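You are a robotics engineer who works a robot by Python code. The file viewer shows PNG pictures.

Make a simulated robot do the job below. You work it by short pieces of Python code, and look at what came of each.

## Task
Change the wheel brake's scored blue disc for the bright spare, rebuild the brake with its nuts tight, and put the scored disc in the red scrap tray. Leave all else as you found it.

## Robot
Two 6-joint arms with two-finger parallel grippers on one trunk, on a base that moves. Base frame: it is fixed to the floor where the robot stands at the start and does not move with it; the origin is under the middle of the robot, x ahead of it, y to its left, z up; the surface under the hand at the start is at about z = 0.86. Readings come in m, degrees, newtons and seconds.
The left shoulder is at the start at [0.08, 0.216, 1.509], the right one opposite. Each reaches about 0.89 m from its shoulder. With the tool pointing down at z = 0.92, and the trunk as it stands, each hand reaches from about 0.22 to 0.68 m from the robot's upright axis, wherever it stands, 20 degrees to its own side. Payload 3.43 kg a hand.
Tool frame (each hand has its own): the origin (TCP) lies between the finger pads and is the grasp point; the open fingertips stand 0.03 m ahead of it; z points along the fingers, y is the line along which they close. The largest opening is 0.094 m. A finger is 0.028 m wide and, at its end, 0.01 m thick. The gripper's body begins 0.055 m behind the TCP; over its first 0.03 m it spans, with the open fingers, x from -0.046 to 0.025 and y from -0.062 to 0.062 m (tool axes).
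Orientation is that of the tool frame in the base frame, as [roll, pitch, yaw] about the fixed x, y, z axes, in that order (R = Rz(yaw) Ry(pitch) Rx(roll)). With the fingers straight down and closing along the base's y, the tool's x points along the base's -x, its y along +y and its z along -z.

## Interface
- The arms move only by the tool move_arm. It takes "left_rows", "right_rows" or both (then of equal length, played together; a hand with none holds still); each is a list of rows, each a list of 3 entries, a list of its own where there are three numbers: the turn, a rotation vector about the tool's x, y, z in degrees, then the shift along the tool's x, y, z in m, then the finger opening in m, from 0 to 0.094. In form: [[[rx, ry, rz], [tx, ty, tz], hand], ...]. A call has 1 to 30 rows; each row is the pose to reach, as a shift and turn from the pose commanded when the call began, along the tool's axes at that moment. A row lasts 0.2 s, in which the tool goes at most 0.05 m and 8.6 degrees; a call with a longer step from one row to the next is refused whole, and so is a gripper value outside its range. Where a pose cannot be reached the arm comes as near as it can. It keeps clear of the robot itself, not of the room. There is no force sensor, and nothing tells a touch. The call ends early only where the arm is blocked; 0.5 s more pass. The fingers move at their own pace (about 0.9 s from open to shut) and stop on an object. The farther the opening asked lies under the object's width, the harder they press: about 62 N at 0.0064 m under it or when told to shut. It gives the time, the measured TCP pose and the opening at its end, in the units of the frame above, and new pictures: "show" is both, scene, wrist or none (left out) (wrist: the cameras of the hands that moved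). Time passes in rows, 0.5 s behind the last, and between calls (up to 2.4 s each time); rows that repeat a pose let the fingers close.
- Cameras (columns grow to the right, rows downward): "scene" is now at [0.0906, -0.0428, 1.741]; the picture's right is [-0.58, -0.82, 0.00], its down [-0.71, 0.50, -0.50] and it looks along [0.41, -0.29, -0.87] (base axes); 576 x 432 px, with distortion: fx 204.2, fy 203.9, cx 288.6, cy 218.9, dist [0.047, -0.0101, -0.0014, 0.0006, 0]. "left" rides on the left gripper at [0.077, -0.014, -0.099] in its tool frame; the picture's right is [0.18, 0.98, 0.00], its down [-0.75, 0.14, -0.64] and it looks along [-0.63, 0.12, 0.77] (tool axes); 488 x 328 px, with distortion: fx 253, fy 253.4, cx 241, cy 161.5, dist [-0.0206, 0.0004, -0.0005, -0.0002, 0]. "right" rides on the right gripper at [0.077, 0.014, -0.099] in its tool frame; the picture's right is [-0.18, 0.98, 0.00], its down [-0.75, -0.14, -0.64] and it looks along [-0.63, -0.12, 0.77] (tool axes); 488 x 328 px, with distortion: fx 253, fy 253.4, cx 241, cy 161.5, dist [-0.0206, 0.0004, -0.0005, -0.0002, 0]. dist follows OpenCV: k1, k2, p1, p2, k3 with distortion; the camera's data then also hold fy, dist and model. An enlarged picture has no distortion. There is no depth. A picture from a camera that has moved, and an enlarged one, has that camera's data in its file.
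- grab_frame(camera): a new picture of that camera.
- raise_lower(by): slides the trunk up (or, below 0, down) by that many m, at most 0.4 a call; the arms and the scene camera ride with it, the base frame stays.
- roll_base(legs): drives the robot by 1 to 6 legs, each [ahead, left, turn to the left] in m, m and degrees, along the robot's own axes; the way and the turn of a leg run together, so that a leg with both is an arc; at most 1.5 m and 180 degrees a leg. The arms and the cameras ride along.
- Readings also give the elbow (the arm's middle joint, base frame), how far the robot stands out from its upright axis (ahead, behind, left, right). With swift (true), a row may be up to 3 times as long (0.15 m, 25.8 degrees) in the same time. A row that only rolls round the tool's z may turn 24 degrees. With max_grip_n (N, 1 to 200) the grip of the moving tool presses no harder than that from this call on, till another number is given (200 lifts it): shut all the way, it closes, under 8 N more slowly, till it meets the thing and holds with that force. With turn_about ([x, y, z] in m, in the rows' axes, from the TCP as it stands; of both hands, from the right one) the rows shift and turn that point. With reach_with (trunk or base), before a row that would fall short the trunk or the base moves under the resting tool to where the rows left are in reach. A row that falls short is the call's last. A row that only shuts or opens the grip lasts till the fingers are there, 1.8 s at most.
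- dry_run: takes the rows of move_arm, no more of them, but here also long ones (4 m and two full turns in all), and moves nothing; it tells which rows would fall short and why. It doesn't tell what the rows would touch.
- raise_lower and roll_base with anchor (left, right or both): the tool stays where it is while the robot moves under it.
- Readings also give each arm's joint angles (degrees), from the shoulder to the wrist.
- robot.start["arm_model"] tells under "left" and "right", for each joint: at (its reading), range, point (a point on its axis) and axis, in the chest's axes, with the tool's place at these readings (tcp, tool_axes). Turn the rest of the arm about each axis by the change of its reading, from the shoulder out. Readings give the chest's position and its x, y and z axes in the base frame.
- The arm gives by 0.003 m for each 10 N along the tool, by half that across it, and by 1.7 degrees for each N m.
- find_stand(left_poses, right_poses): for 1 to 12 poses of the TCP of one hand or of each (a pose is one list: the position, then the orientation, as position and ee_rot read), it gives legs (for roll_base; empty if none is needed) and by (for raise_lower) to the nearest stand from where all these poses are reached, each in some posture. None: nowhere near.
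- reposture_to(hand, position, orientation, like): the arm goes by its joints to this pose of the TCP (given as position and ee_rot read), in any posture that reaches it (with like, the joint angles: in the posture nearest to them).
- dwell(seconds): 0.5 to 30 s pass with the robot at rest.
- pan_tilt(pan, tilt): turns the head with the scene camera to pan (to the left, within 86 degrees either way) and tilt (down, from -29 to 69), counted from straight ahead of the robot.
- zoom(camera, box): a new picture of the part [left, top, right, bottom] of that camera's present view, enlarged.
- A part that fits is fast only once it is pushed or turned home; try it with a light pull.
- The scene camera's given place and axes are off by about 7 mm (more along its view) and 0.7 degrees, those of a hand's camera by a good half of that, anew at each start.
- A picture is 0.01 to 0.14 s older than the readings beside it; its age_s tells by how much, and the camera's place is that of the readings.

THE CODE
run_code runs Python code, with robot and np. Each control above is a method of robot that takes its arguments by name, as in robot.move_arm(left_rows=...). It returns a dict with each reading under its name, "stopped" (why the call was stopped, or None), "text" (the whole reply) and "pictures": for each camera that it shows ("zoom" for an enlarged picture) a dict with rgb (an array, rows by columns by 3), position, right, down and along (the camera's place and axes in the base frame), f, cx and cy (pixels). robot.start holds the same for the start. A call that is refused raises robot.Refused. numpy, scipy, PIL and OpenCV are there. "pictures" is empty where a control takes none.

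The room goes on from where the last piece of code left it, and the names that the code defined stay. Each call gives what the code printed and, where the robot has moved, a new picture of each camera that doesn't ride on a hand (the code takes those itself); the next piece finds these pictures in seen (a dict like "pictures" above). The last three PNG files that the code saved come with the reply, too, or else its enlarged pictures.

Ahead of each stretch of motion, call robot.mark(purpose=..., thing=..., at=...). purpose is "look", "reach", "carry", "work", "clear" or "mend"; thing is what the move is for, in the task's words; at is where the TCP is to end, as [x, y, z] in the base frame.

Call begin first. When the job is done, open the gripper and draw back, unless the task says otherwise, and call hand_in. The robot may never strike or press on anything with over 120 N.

Request:
begin()

```text
The code runs in /workdir/runs/start0.
time_s: 0.0
left_position: [0.5567, -0.0413, 1.1273]
left_ee_rot: [-180.0, 0.0, 180.0]
left_grip_width: 0.094
left_joint angles: [-28.4, 34.7, 0.0, 80.6, 0.0, -115.2, 28.4]
left_elbow: [0.285, 0.1037, 1.2334]
right_position: [0.3729, -0.4786, 1.0001]
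right_ee_rot: [-179.9, -0.1, 179.9]
right_grip_width: 0.0943
right_joint angles: [41.9, 6.8, 0.0, 99.3, 0.0, -106.0, -41.8]
right_elbow: [0.1406, -0.2697, 1.1542]
trunk travel left (down, up): [-0.84, 0.0]
robot x, y, heading: [0.0003, 0.0012, -0.1]
stands out: [0.608, 0.336, 0.31, 0.542]
chest position: [-0.0001, 0.0, 1.5082]
chest axes: [[1.0, 0.0, -0.0002], [0.0, 1.0, 0.0001], [0.0002, -0.0001, 1.0]]
head pan, tilt: [-35.3, 60.2]
at 0 s; pictures: scene
```

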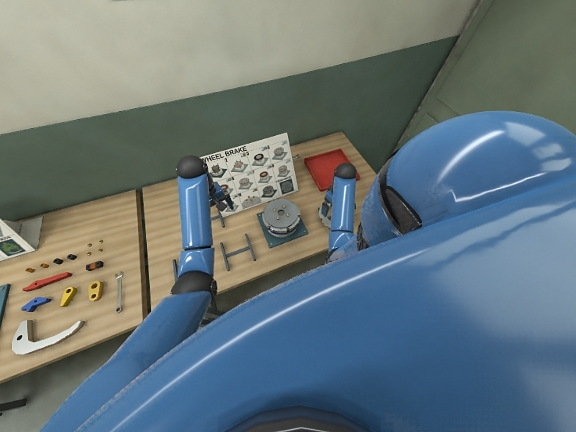

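```python
print(robot.start.keys())
print(robot.start['text'])
print(robot.start['arm_model'])
from PIL import Image
def save(p,name):
    Image.fromarray(np.asarray(p['rgb']).astype(np.uint8)).save(name)
r=robot.zoom(camera='scene',box=[190,125,310,215]); save(r['pictures']['zoom'],'a.png')
print({k:v for k,v in r['pictures']['zoom'].items() if k!='rgb'}, r['pictures']['zoom']['rgb'].shape)
r=robot.zoom(camera='scene',box=[240,180,330,255]); save(r['pictures']['zoom'],'b.png')
r=robot.zoom(camera='scene',box=[140,140,380,320]); save(r['pictures']['zoom'],'c.png')
```

```text
dict_keys(['stopped', 'text', 'time_s', 'left_position', 'left_ee_rot', 'left_grip_width', 'left_joint angles', 'left_elbow', 'right_position', 'right_ee_rot', 'right_grip_width', 'right_joint angles', 'right_elbow', 'trunk travel left (down, up)', 'robot x, y, heading', 'stands out', 'chest position', 'chest axes', 'head pan, tilt', 'pictures', 'arm_model'])
time_s: 0.0
left_position: [0.5567, -0.0413, 1.1273]
left_ee_rot: [-180.0, 0.0, 180.0]
left_grip_width: 0.094
left_joint angles: [-28.4, 34.7, 0.0, 80.6, 0.0, -115.2, 28.4]
left_elbow: [0.285, 0.1037, 1.2334]
right_position: [0.3729, -0.4786, 1.0001]
right_ee_rot: [-179.9, -0.1, 179.9]
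right_grip_width: 0.0943
right_joint angles: [41.9, 6.8, 0.0, 99.3, 0.0, -106.0, -41.8]
right_elbow: [0.1406, -0.2697, 1.1542]
trunk travel left (down, up): [-0.84, 0.0]
robot x, y, heading: [0.0003, 0.0012, -0.1]
stands out: [0.608, 0.336, 0.31, 0.542]
chest position: [-0.0001, 0.0, 1.5082]
chest axes: [[1.0, 0.0, -0.0002], [0.0, 1.0, 0.0001], [0.0002, -0.0001, 1.0]]
head pan, tilt: [-35.3, 60.2]
{'left': {'at': [-28.4, 34.66, 0.0, 80.57, 0.0, -115.17, 28.4], 'range': [[-107.0, 107.0], [-66.0, 124.0], [0.0, 0.0], [2.0, 147.0], [-164.0, 164.0], [-115.0, 115.0], [-172.0, 172.0]], 'point': [[0.0796, 0.2158, 0.1021], [0.0797, 0.2158, 0.0002], [0.1341, 0.1864, -0.0892], [0.2878, 0.1033, -0.2768], [0.3826, 0.0521, -0.267], [0.5544, -0.0408, -0.1749], [0.5545, -0.0409, -0.2449]], 'axis': [[-0.0002, 0.0001, 1.0], [-0.4756, -0.8797, 0.0], [0.0, 0.0, 0.0], [-0.4756, -0.8797, 0.0], [-0.7957, 0.4301, -0.4265], [-0.4755, -0.8797, -0.0001], [-0.0012, 0.0006, 1.0]], 'slides': [False, False, False, False, False, False, False], 'tcp': [0.5546, -0.0409, -0.3799], 'tool_axes': [[-1.0, 0.0, -0.0012], [0.0, 1.0, -0.0006], [0.0012, -0.0006, -1.0]]}, 'right': {'at': [41.94, 6.75, 0.0, 99.26, 0.04, -105.98, -41.85], 'range': [[-107.0, 107.0], [-66.0, 124.0], [0.0, 0.0], [2.0, 147.0], [-164.0, 164.0], [-115.0, 115.0], [-172.0, 172.0]], 'point': [[0.0796, -0.2155, 0.1021], [0.0797, -0.2155, 0.0003], [0.0892, -0.224, -0.1077], [0.1388, -0.2685, -0.3553], [0.219, -0.3407, -0.3628], [0.3734, -0.4794, -0.3032], [0.3735, -0.4794, -0.3732]], 'axis': [[0.0002, -0.0001, -1.0], [-0.6684, -0.7438, -0.0001], [0.0, 0.0, 0.0], [-0.6684, -0.7438, -0.0001], [0.7149, -0.6424, 0.276], [-0.6683, -0.7439, -0.0007], [0.0011, 0.0, -1.0]], 'slides': [False, False, False, False, False, False, False], 'tcp': [0.3736, -0.4794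, -0.5082], 'tool_axes': [[-1.0, 0.0015, -0.0011], [0.0015, 1.0, 0.0], [0.0011, 0.0, -1.0]]}}
{'position': array([ 0.0906, -0.0428,  1.741 ]), 'right': array([-0.5775, -0.8164,  0.    ]), 'down': array([-0.7085,  0.5012, -0.4968]), 'along': array([ 0.4055, -0.2869, -0.8679]), 'f': 987.8, 'cx': 472.5, 'cy': 451.5, 'age_s': 0.054} (435, 576, 3)
at 0 s; pictures: a.png, b.png, c.png
```

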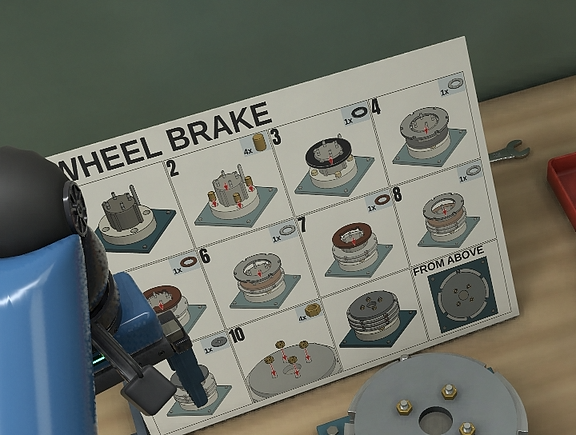

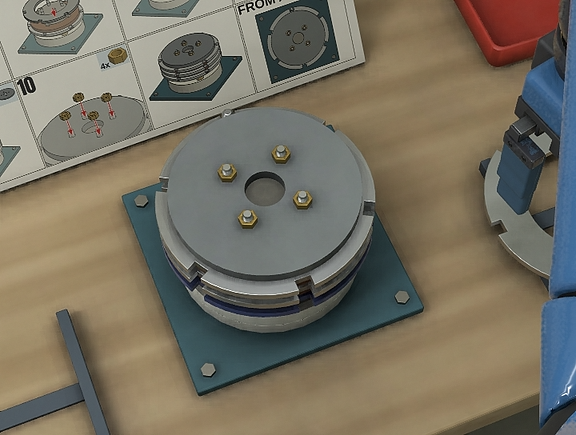

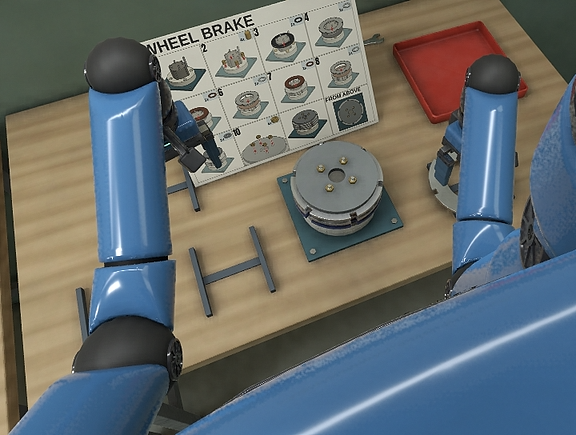

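```python
r=robot.grab_frame(camera='left'); pl=r['pictures']['left']; save(pl,'a.png'); print({k:v for k,v in pl.items() if k!='rgb'})
r=robot.grab_frame(camera='right'); pr=r['pictures']['right']; save(pr,'b.png'); print({k:v for k,v in pr.items() if k!='rgb'})
r=robot.zoom(camera='scene',box=[0,200,160,380]); save(r['pictures']['zoom'],'c.png')
```

```text
{'position': array([ 0.4768, -0.0571,  1.2276]), 'right': array([-1.844e-01,  9.828e-01, -2.000e-04]), 'down': array([0.7535, 0.1416, 0.642 ]), 'along': array([ 0.631 ,  0.1182, -0.7667]), 'f': 253.0, 'cx': 241.0, 'cy': 161.5, 'fy': 253.4, 'dist': array([-0.0206,  0.0004, -0.0005, -0.0002,  0.    ]), 'model': 'radial', 'age_s': 0.055}
{'position': array([ 0.2974, -0.4651,  1.0986]), 'right': array([ 1.844e-01,  9.828e-01, -6.000e-04]), 'down': array([ 0.7528, -0.1409,  0.6429]), 'along': array([ 0.6318, -0.1189, -0.7659]), 'f': 253.0, 'cx': 241.0, 'cy': 161.5, 'fy': 253.4, 'dist': array([-0.0206,  0.0004, -0.0005, -0.0002,  0.    ]), 'model': 'radial', 'age_s': 0.032}
at 0 s; pictures: a.png, b.png, c.png
```

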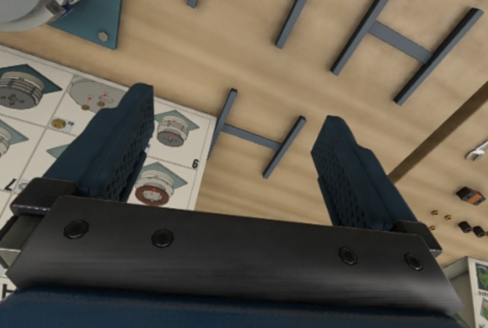

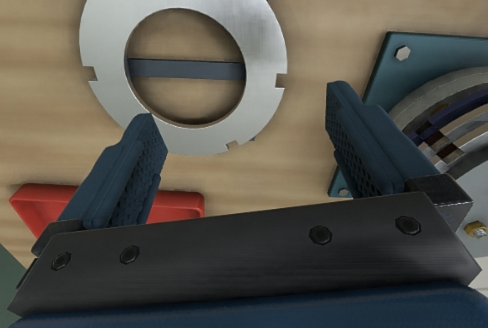

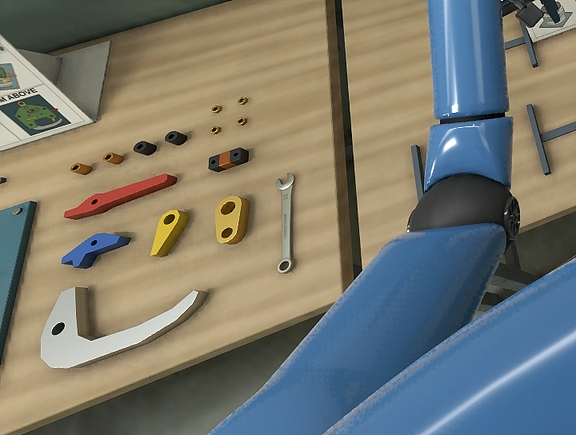

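```python
def zs(cam,box,name,scale=2):
    r=robot.zoom(camera=cam,box=box); p=r['pictures']['zoom']
    im=Image.fromarray(np.asarray(p['rgb']).astype(np.uint8))
    if scale!=1: im=im.resize((int(im.width*scale),int(im.height*scale)),Image.LANCZOS)
    im.save(name); return p
zs('scene',[200,140,260,185],'a.png')
zs('scene',[245,130,305,175],'b.png')
zs('scene',[215,165,305,220],'c.png')
```

```text
at 0 s; pictures: a.png, b.png, c.png
```

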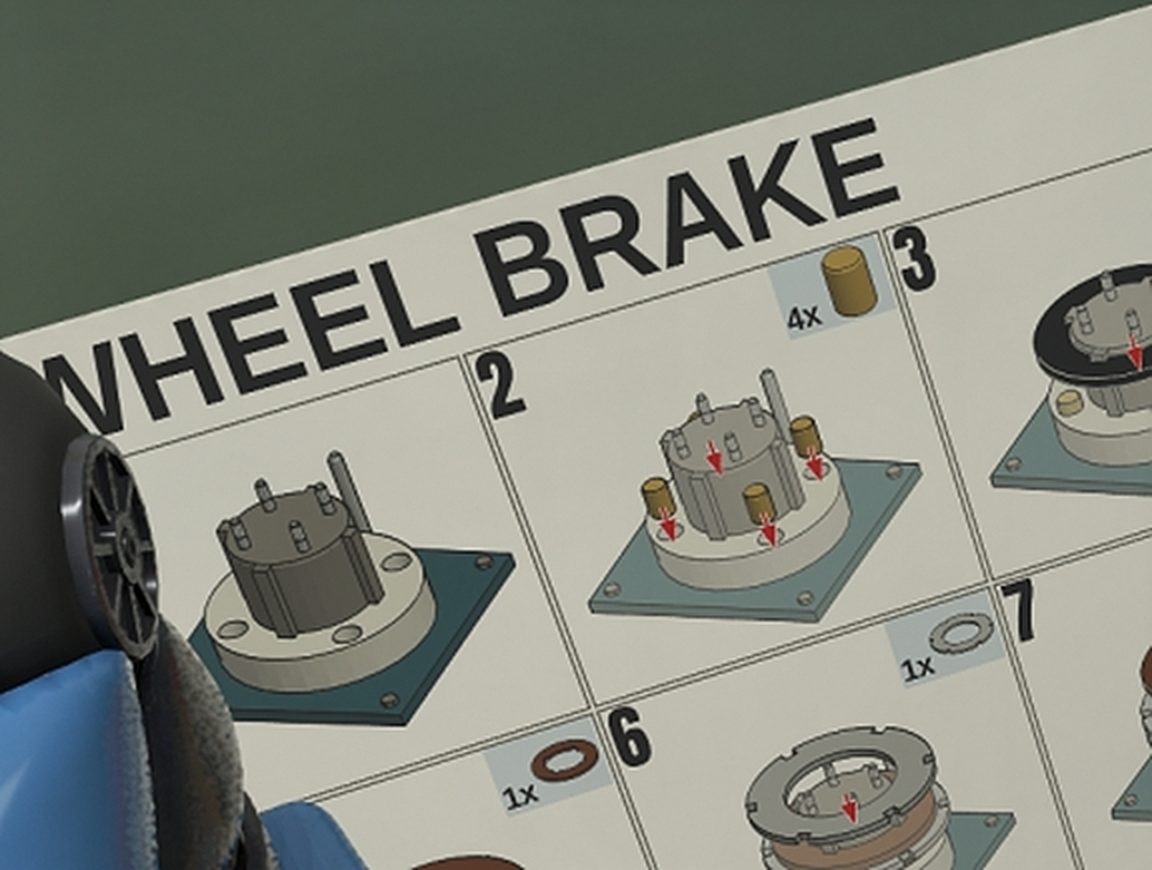

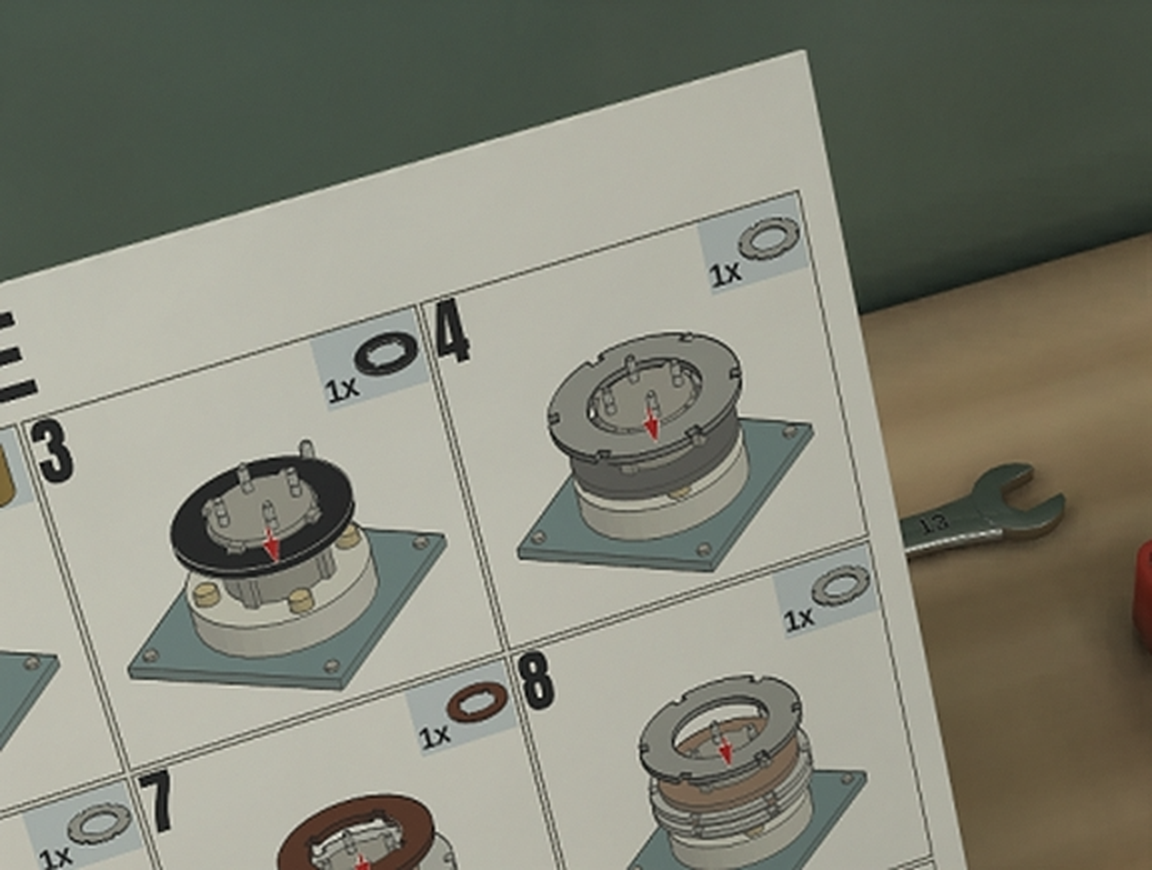

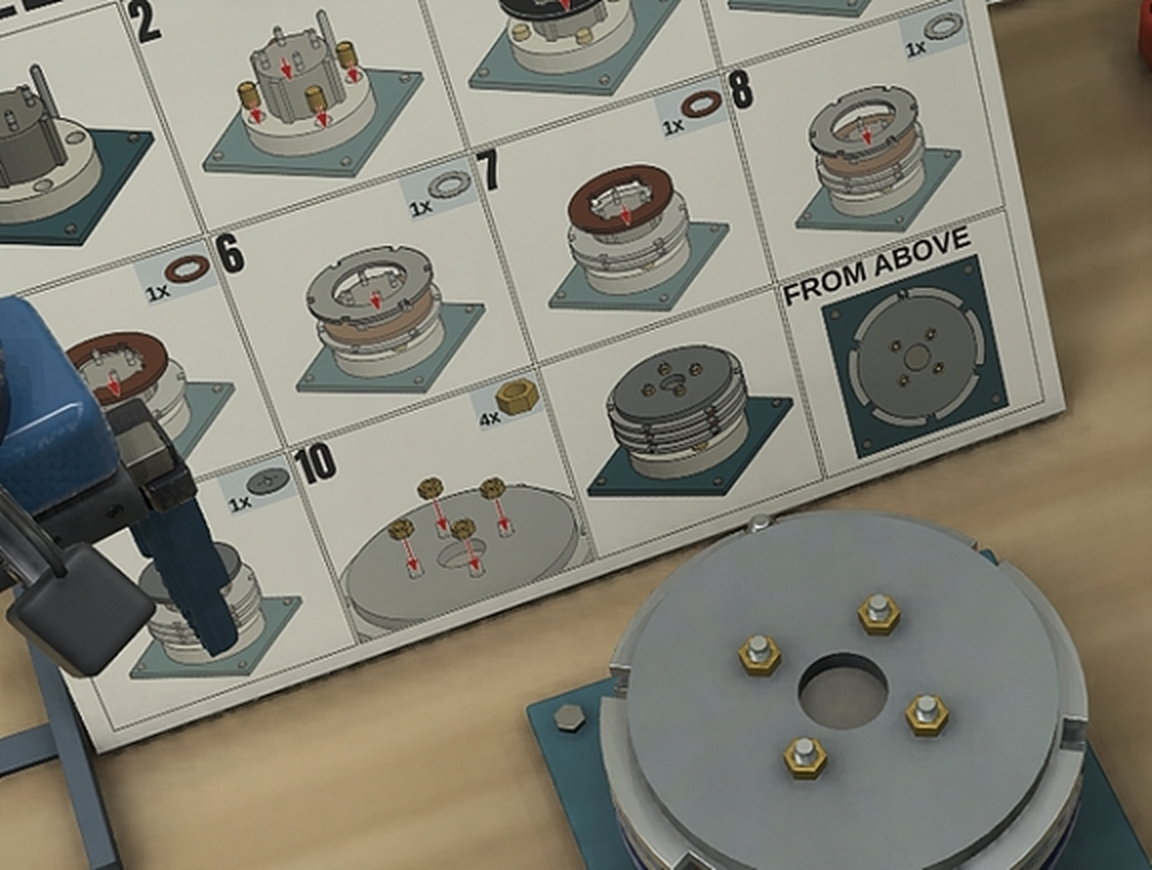

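```python
zs('scene',[258,192,314,248],'a.png')
zs('right',[330,10,488,260],'b.png')
zs('left',[0,0,140,100],'c.png')
```

```text
at 0 s; pictures: a.png, b.png, c.png
```

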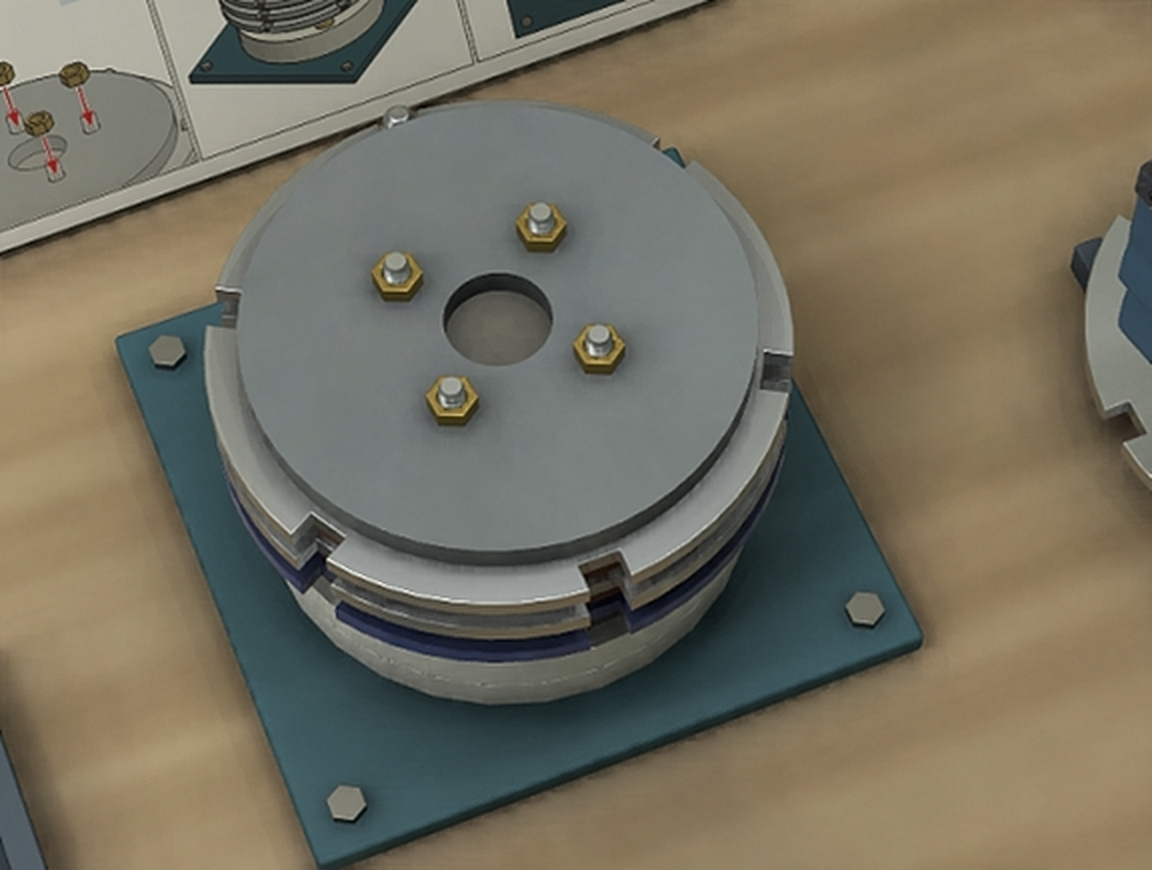

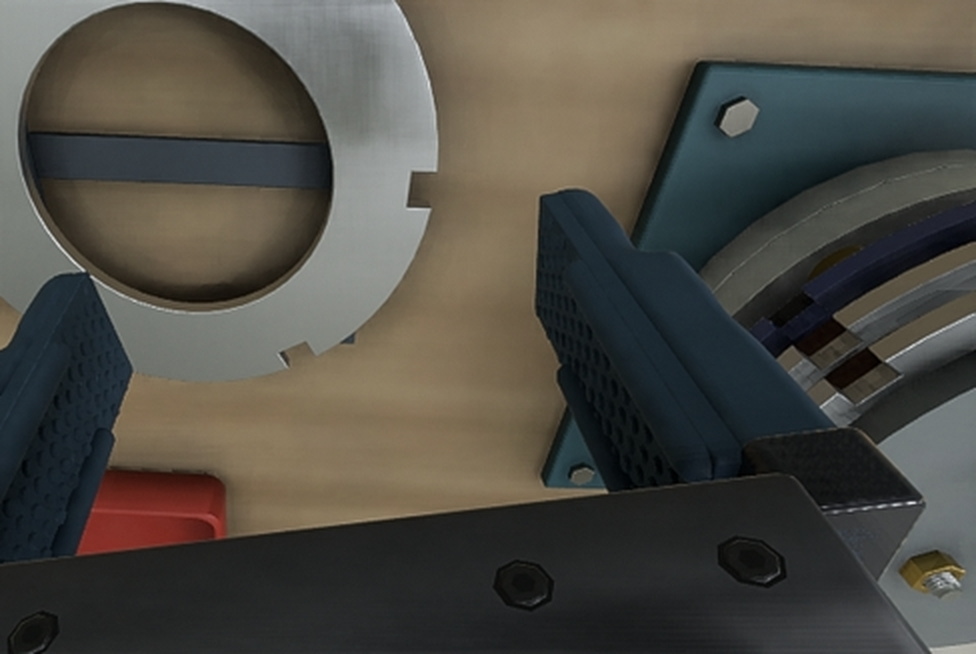

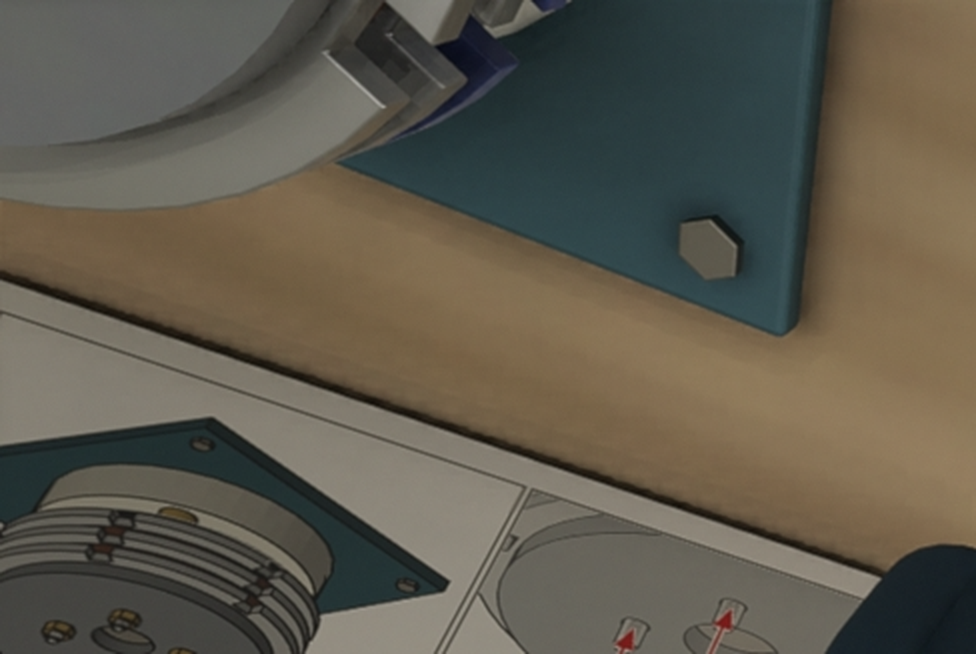

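```python
import cv2
from scipy.spatial.transform import Rotation as Rot
from scipy.optimize import least_squares
np.set_printoptions(precision=4,suppress=True,linewidth=160)
def camK(p):
    K=np.array([[p['f'],0,p['cx']],[0,p.get('fy',p['f']),p['cy']],[0,0,1.]]); D=np.array(p.get('dist',np.zeros(5)),float)
    R=np.array([p['right'],p['down'],p['along']],float)
    u,_,vt=np.linalg.svd(R); R=u@vt
    return K,D,R,np.array(p['position'],float)
def proj(p,X):
    K,D,R,c=camK(p); X=np.atleast_2d(np.array(X,float)); Y=(X-c)@R.T
    x=Y[:,0]/Y[:,2]; y=Y[:,1]/Y[:,2]; r2=x*x+y*y
    k1,k2,p1,p2,k3=D; f=1+k1*r2+k2*r2*r2+k3*r2**3
    xd=x*f+2*p1*x*y+p2*(r2+2*x*x); yd=y*f+p1*(r2+2*y*y)+2*p2*x*y
    return np.c_[K[0,0]*xd+K[0,2],K[1,1]*yd+K[1,2]]
def ray(p,uv):
    K,D,R,c=camK(p); uv=np.atleast_2d(np.array(uv,float))
    n=cv2.undistortPoints(uv.reshape(-1,1,2),K,D).reshape(-1,2)
    d=np.c_[n,np.ones(len(n))]@R
    return c,d/np.linalg.norm(d,axis=1)[:,None]
def onz(p,uv,z):
    c,d=ray(p,uv); t=(z-c[2])/d[:,2]; return c+d*t[:,None]
def tri(obs):
    A=np.zeros((3,3));b=np.zeros(3)
    for p,uv in obs:
        c,d=ray(p,uv); d=d[0]; M=np.eye(3)-np.outer(d,d); A+=M; b+=M@c
    X=np.linalg.solve(A,b); return X,[np.round(proj(p,X)[0]-np.array(uv),1) for p,uv in obs]
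def ortho(p,z,x0,x1,y0,y1,res=0.001,grid=None,name=None):
    # picture up = +x, left = +y
    xs=np.arange(x1,x0,-res); ys=np.arange(y1,y0,-res)
    Xg,Yg=np.meshgrid(xs,ys,indexing='ij')
    uv=proj(p,np.c_[Xg.ravel(),Yg.ravel(),np.full(Xg.size,z)]).astype(np.float32)
    im=cv2.remap(np.asarray(p['rgb']).astype(np.uint8),uv[:,0].reshape(Xg.shape),uv[:,1].reshape(Xg.shape),cv2.INTER_CUBIC)
    if grid:
        im=im.copy(); ov=im.copy()
        for x in np.arange(np.ceil(x0/grid)*grid,x1,grid):
            r=int(round((x1-x)/res)); cv2.line(ov,(0,r),(im.shape[1],r),(255,255,0),1); cv2.putText(im,'%.3f'%x,(2,r-2),0,0.4,(255,255,255),1); cv2.putText(ov,'%.3f'%x,(2,r-2),0,0.4,(255,255,255),1)
        for y in np.arange(np.ceil(y0/grid)*grid,y1,grid):
            c=int(round((y1-y)/res)); cv2.line(ov,(c,0),(c,im.shape[0]),(255,255,0),1); cv2.putText(im,'%.3f'%y,(c+2,12),0,0.4,(255,255,255),1); cv2.putText(ov,'%.3f'%y,(c+2,12),0,0.4,(255,255,255),1)
        im=cv2.addWeighted(im,0.7,ov,0.3,0)
    if name: Image.fromarray(im).save(name)
    return im
S0=robot.zoom(camera='scene',box=[130,120,390,315])['pictures']['zoom']
ortho(S0,0.86,0.2,0.9,-0.75,0.35,0.001,0.05,'a.png')
ortho(pl,0.86,0.2,0.9,-0.45,0.55,0.001,0.05,'b.png')
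ortho(pr,0.86,0.2,0.7,-0.75,-0.15,0.0006,0.05,'c.png')
```

```text
at 0 s; pictures: a.png, b.png, c.png
```

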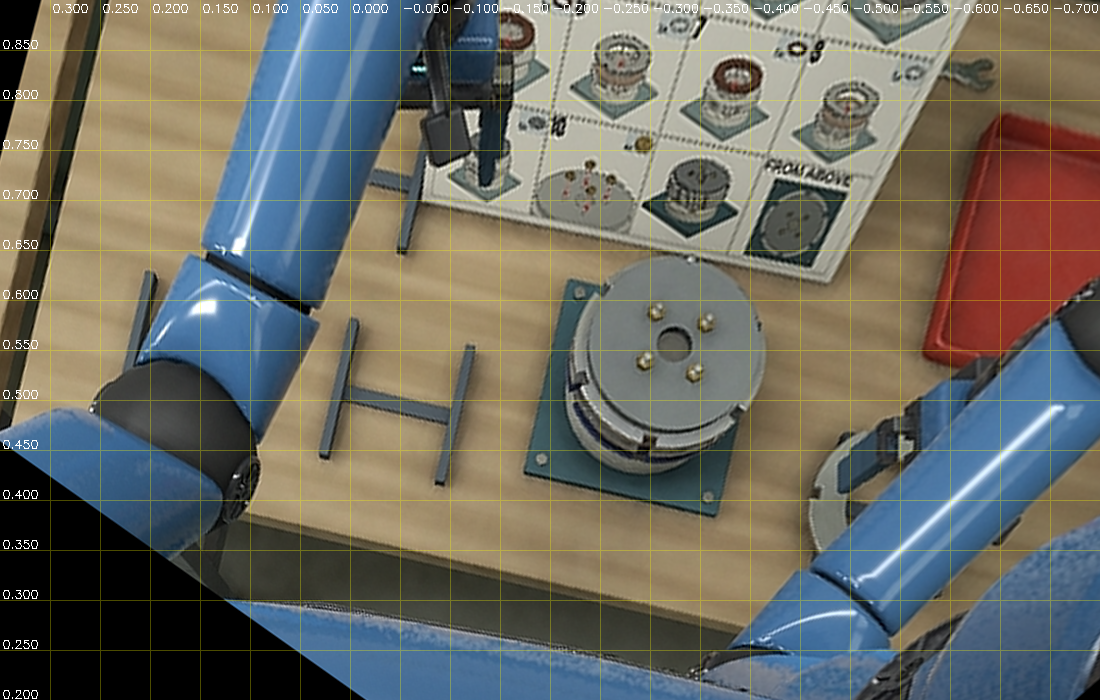

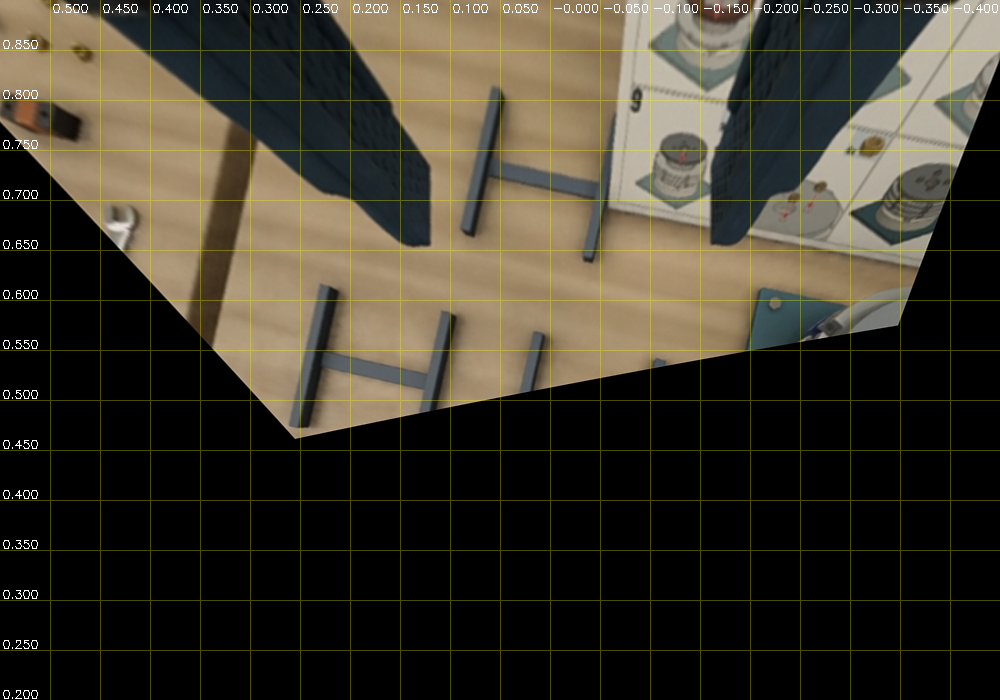

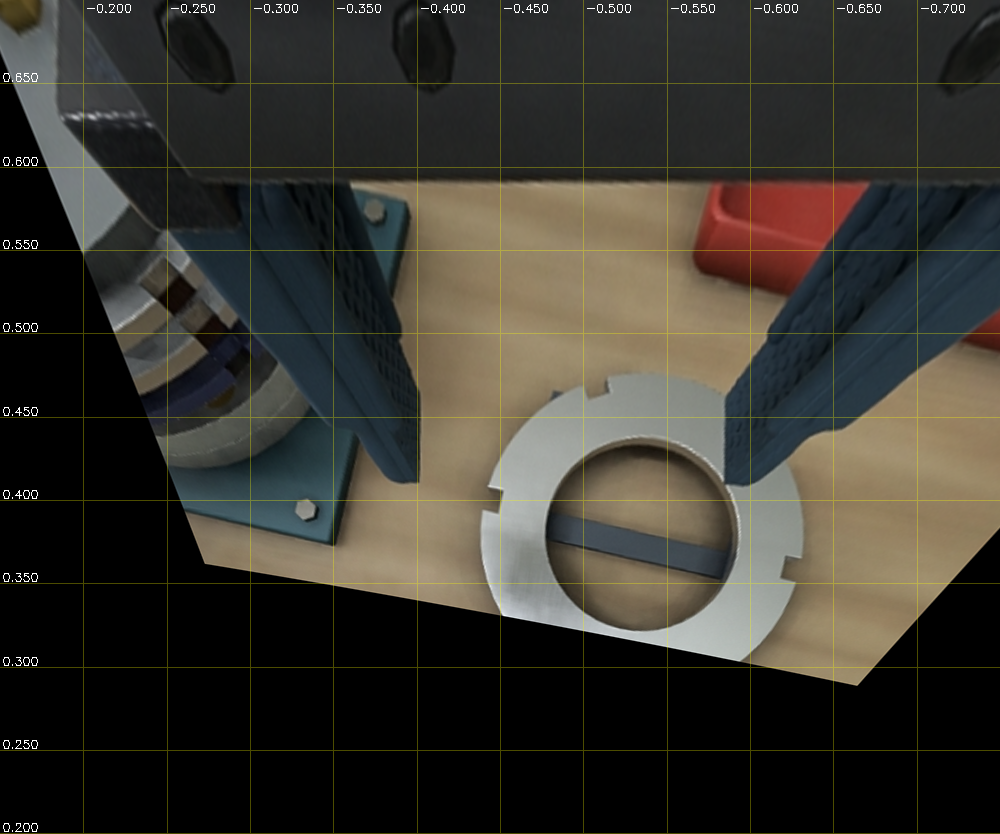

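```python
def zp(cam,box):
    return robot.zoom(camera=cam,box=box)['pictures']['zoom']
def show(p,name,scale=2,marks=None,crop=None,grid=0):
    im=np.asarray(p['rgb']).astype(np.uint8)
    x0=y0=0
    if crop is not None:
        x0,y0,x1,y1=crop; im=im[y0:y1,x0:x1]
    im=cv2.resize(im,None,fx=scale,fy=scale,interpolation=cv2.INTER_CUBIC)
    def T(uv): return ((np.array(uv,float)-[x0,y0]+0.5)*scale-0.5)
    if grid:
        ov=im.copy()
        for u in range(int(np.ceil(x0/grid)*grid),x0+int(im.shape[1]/scale),grid):
            c=int(round(T([u,0])[0])); cv2.line(ov,(c,0),(c,im.shape[0]),(255,255,0),1); cv2.putText(im,str(u),(c+2,12),0,0.4,(255,255,255),1);cv2.putText(ov,str(u),(c+2,12),0,0.4,(255,255,255),1)
        for v in range(int(np.ceil(y0/grid)*grid),y0+int(im.shape[0]/scale),grid):
            c=int(round(T([0,v])[1])); cv2.line(ov,(0,c),(im.shape[1],c),(255,255,0),1); cv2.putText(im,str(v),(2,c-2),0,0.4,(255,255,255),1);cv2.putText(ov,str(v),(2,c-2),0,0.4,(255,255,255),1)
        im=cv2.addWeighted(im,0.75,ov,0.25,0)
    if marks:
        for pts,col in marks:
            for q in T(proj(p,pts)):
                if np.all(np.abs(q)<1e4): cv2.circle(im,(int(round(q[0]*8)),int(round(q[1]*8))),8,col,-1,cv2.LINE_AA,3)
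    Image.fromarray(im).save(name)
def circ(c,r,z,n=90,a0=0,a1=360):
    a=np.radians(np.linspace(a0,a1,n)); return np.c_[c[0]+r*np.cos(a),c[1]+r*np.sin(a),np.full(n,z)]
SB=zp('scene',[250,192,322,250]); print(SB['rgb'].shape,SB['f'])
show(SB,'a.png',2.2,grid=50)
RB=zp('right',[340,15,488,240]); print(RB['rgb'].shape,RB['f'])
show(RB,'b.png',2.2,grid=50)
LB=zp('left',[0,0,140,94]); print(LB['rgb'].shape,LB['f'])
show(LB,'c.png',2.2,grid=50)
```

```text
(435, 576, 3) 1531.8
(327, 488, 3) 359.4
(327, 488, 3) 845.4
at 0 s; pictures: a.png, b.png, c.png
```

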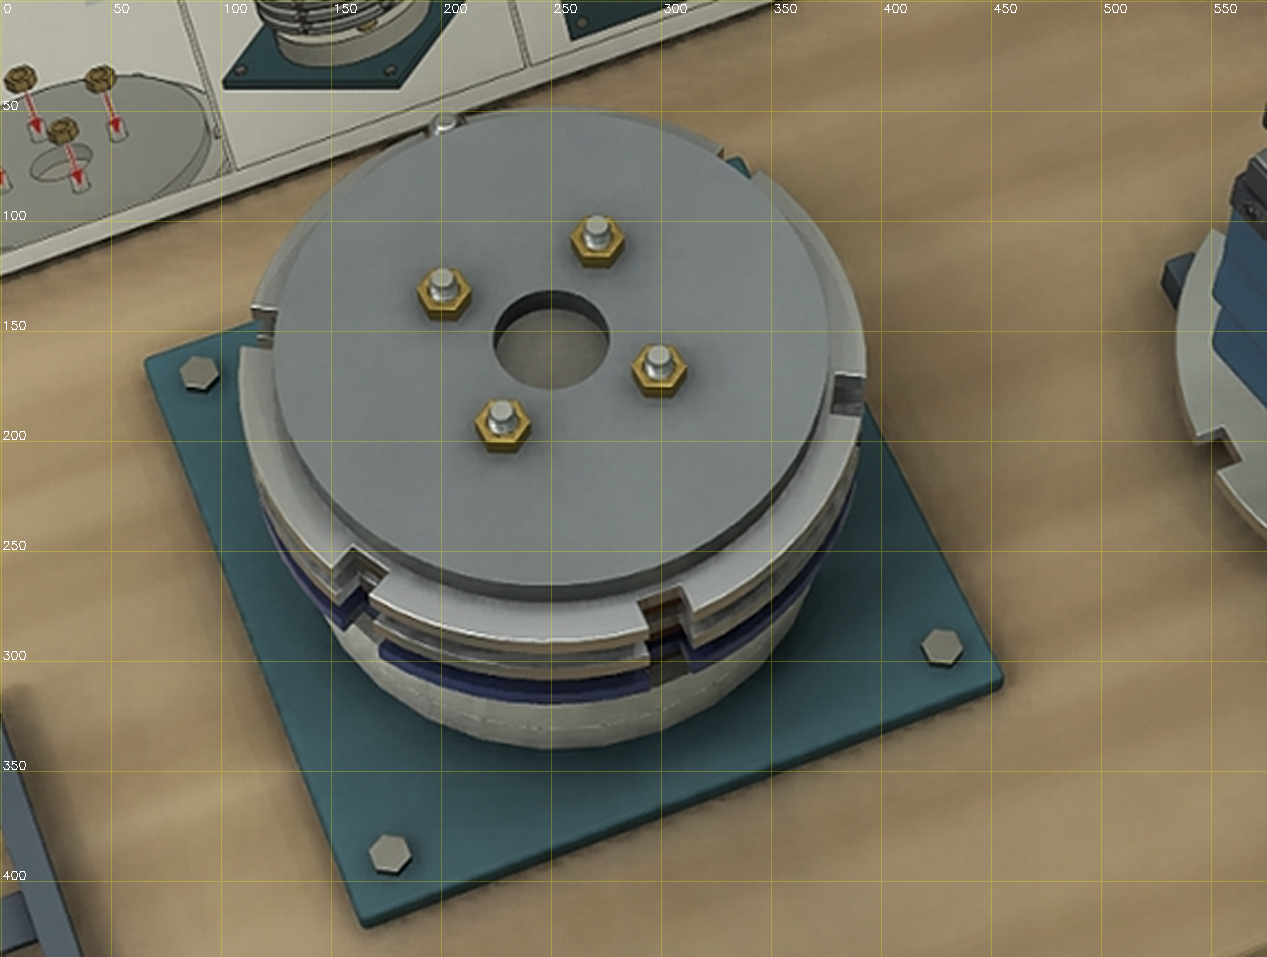

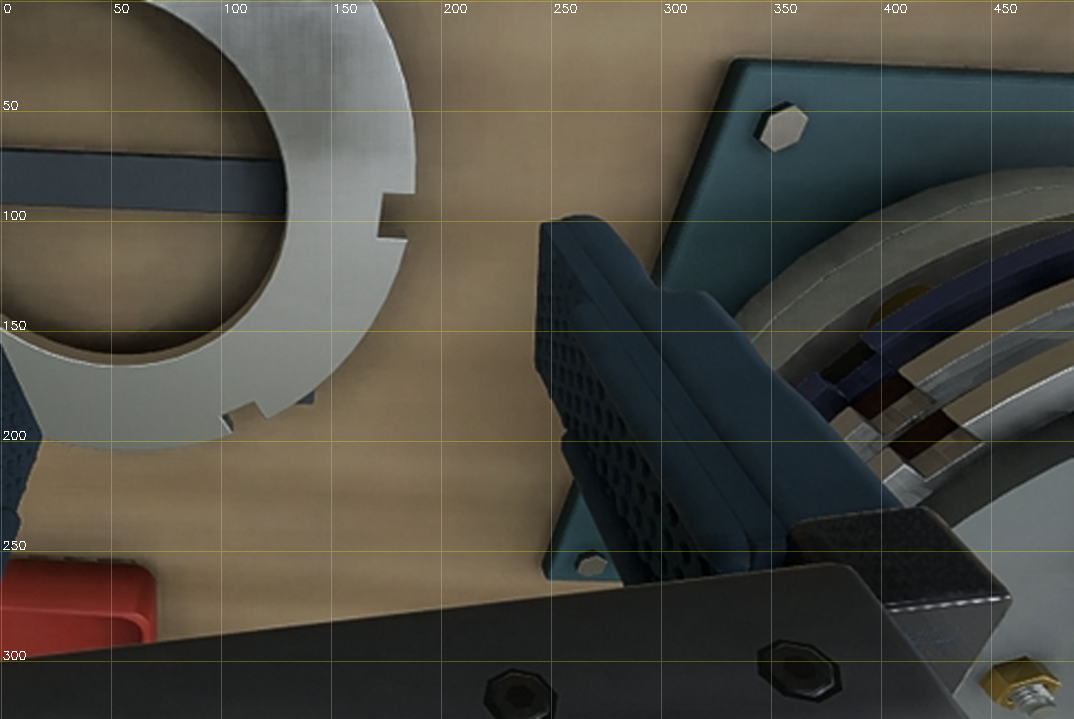

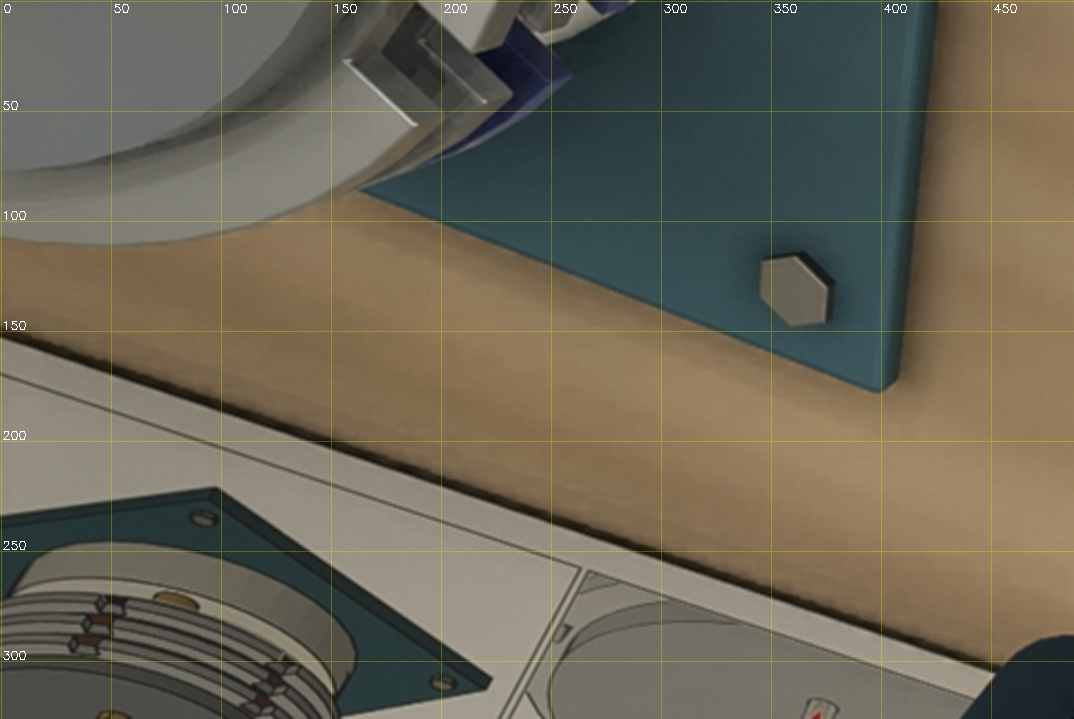

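```python
def U(u,v,s=2.2,o=(0,0)): return [(u+0.5)/s-0.5+o[0],(v+0.5)/s-0.5+o[1]]
print(tri([(SB,U(198,373)),(LB,U(793,291))]))
print(tri([(SB,U(941,647)),(RB,U(784,128))]))
print(tri([(SB,U(658,355)),(RB,U(1036,706))]))
print(tri([(SB,U(241,348)),(LB,U(415,125))]))
print(tri([(SB,U(251,305)),(LB,U(415,125))]))
for z in (0.865,0.87,0.875):
    print(z,onz(SB,[U(198,373),U(389.5,854),U(941,647)],z), onz(RB,[U(784,128),U(592,565)],z), onz(LB,[U(793,291)],z))
```

```text
(array([ 0.5982, -0.2243,  0.8687]), [array([-1.1,  6.4]), array([-8.5,  7. ])])
(array([ 0.3883, -0.3471,  0.887 ]), [array([3.4, 5.9]), array([-0.7,  8. ])])
(array([ 0.4802, -0.3127,  0.9859]), [array([  0.6, -21.6]), array([ 11.6, -22. ])])
(array([ 0.5534, -0.2242,  0.9549]), [array([ 0.1, -3.2]), array([ 4.5, -5.1])])
(array([ 0.5586, -0.2301,  0.9536]), [array([-0.4,  6.7]), array([-9.9, 10.3])])
0.865 [[ 0.6041 -0.2282  0.865 ]
 [ 0.4385 -0.1904  0.865 ]
 [ 0.4006 -0.3558  0.865 ]] [[ 0.3927 -0.3355  0.865 ]
 [ 0.5679 -0.376   0.865 ]] [[ 0.5961 -0.2223  0.865 ]]
0.87 [[ 0.6012 -0.2272  0.87  ]
 [ 0.4365 -0.1895  0.87  ]
 [ 0.3988 -0.354   0.87  ]] [[ 0.3907 -0.3383  0.87  ]
 [ 0.5621 -0.3779  0.87  ]] [[ 0.5944 -0.22    0.87  ]]
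0.875 [[ 0.5983 -0.2261  0.875 ]
 [ 0.4345 -0.1887  0.875 ]
 [ 0.397  -0.3522  0.875 ]] [[ 0.3886 -0.3411  0.875 ]
 [ 0.5563 -0.3798  0.875 ]] [[ 0.5928 -0.2177  0.875 ]]
at 0 s; pictures: none, as the robot has not moved
```

```python
b=onz(SB,[U(198,373),U(389.5,854),U(941,647)],0.871)
C=(b[0]+b[2])/2; print(C,np.linalg.norm(b[0]-b[1]),np.linalg.norm(b[2]-b[1]),np.degrees(np.arctan2(*(b[0]-b[1])[[1,0]])))
def fitc(p,pts,C,z0=0.93,r0=0.08):
    f=lambda q: np.linalg.norm(onz(p,pts,q[0])[:,:2]-C[:2],axis=1)-q[1]
    s=least_squares(f,[z0,r0]); return s.x,np.round(s.fun*1000,1)
print('top plate',fitc(SB,[U(*q) for q in [(274,350),(290,440),(400,551),(550,585),(700,548),(800,448),(829,340),(780,210),(550,111),(350,180)]],C))
print('hole',fitc(SB,[U(*q) for q in [(493,338),(551,290),(610,338),(551,389)]],C,r0=0.015))
print('steel top',fitc(SB,[U(*q) for q in [(240,370),(270,490),(450,629),(550,641),(620,635),(760,565),(850,450),(866,360),(820,235),(280,230)]],C))
print('blue top',fitc(SB,[U(*q) for q in [(381,650),(450,679),(550,692),(640,682),(760,620),(310,590)]],C))
for q in [(550,585),(550,601),(550,641),(550,652),(550,666),(550,678),(550,692),(550,704),(550,728),(550,749)]:
    c,d=ray(SB,U(*q)); d=d[0]
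    out=[]
    for r in (0.075,0.078,0.080,0.085,0.088):
        t=least_squares(lambda t: np.linalg.norm((c+d*t[0])[:2]-C[:2])-r,[0.8]).x[0]; out.append(round((c+d*t)[2],4))
    print(q,out)
st=[U(442,279),U(596,226),U(658,355),U(501,411)]
for z in (0.96,0.965,0.97,0.975): 
    s=onz(SB,st,z); print(z,s.mean(0)-C,np.linalg.norm(s-s.mean(0),axis=1),np.degrees(np.arctan2(*(s-s.mean(0))[:,[1,0]].T)))
zs('right',[60,0,310,168],'a.png')
zs('scene',[215,225,265,275],'b.png')
zs('left',[190,70,330,190],'c.png')
```

```text
[ 0.4995 -0.2903  0.871 ] 0.1687450723061619 0.1685507601006013 -12.887322526967674
top plate (array([0.9659, 0.0753]), array([-0.8,  0.2,  0.1, -0.2,  0.5, -0.3, -0.1, -0.2, -0.5,  1.2]))
hole (array([0.9652, 0.0157]), array([-0.2, -0. ,  0.3, -0.1]))
steel top (array([0.955 , 0.0855]), array([-0.7, -0.6,  0.5,  0.3,  0.7, -0.9, -0. ,  0.2, -1.2,  1.8]))
blue top (array([0.9233, 0.0856]), array([ 0.4,  0.1, -0.3,  0.2, -0.4, -0. ]))
(550, 585) [np.float64(0.9657), np.float64(0.9715), np.float64(0.9754), np.float64(0.985), np.float64(0.9908)]
(550, 601) [np.float64(0.9567), np.float64(0.9625), np.float64(0.9664), np.float64(0.9762), np.float64(0.982)]
(550, 641) [np.float64(0.9333), np.float64(0.9393), np.float64(0.9433), np.float64(0.9534), np.float64(0.9594)]
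(550, 652) [np.float64(0.9266), np.float64(0.9327), np.float64(0.9368), np.float64(0.9469), np.float64(0.953)]
(550, 666) [np.float64(0.9181), np.float64(0.9242), np.float64(0.9283), np.float64(0.9386), np.float64(0.9447)]
(550, 678) [np.float64(0.9106), np.float64(0.9168), np.float64(0.921), np.float64(0.9313), np.float64(0.9375)]
(550, 692) [np.float64(0.9018), np.float64(0.9081), np.float64(0.9122), np.float64(0.9227), np.float64(0.9289)]
(550, 704) [np.float64(0.8941), np.float64(0.9004), np.float64(0.9046), np.float64(0.9152), np.float64(0.9215)]
(550, 728) [np.float64(0.8784), np.float64(0.8848), np.float64(0.8891), np.float64(0.8999), np.float64(0.9063)]
(550, 749) [np.float64(0.8642), np.float64(0.8708), np.float64(0.8751), np.float64(0.8861), np.float64(0.8926)]
0.96 [ 0.0089 -0.0054  0.089 ] [0.0321 0.0322 0.0321 0.0322] [  32.3006  -57.9475 -147.5551  122.1024]
0.965 [ 0.0062 -0.0038  0.094 ] [0.0319 0.032  0.0319 0.032 ] [  32.3006  -57.9475 -147.5551  122.1024]
0.97 [ 0.0035 -0.0022  0.099 ] [0.0317 0.0318 0.0317 0.0318] [  32.3006  -57.9475 -147.5551  122.1024]
0.975 [ 0.0008 -0.0005  0.104 ] [0.0315 0.0316 0.0315 0.0316] [  32.3006  -57.9475 -147.5551  122.1024]
at 0 s; pictures: a.png, b.png, c.png
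```

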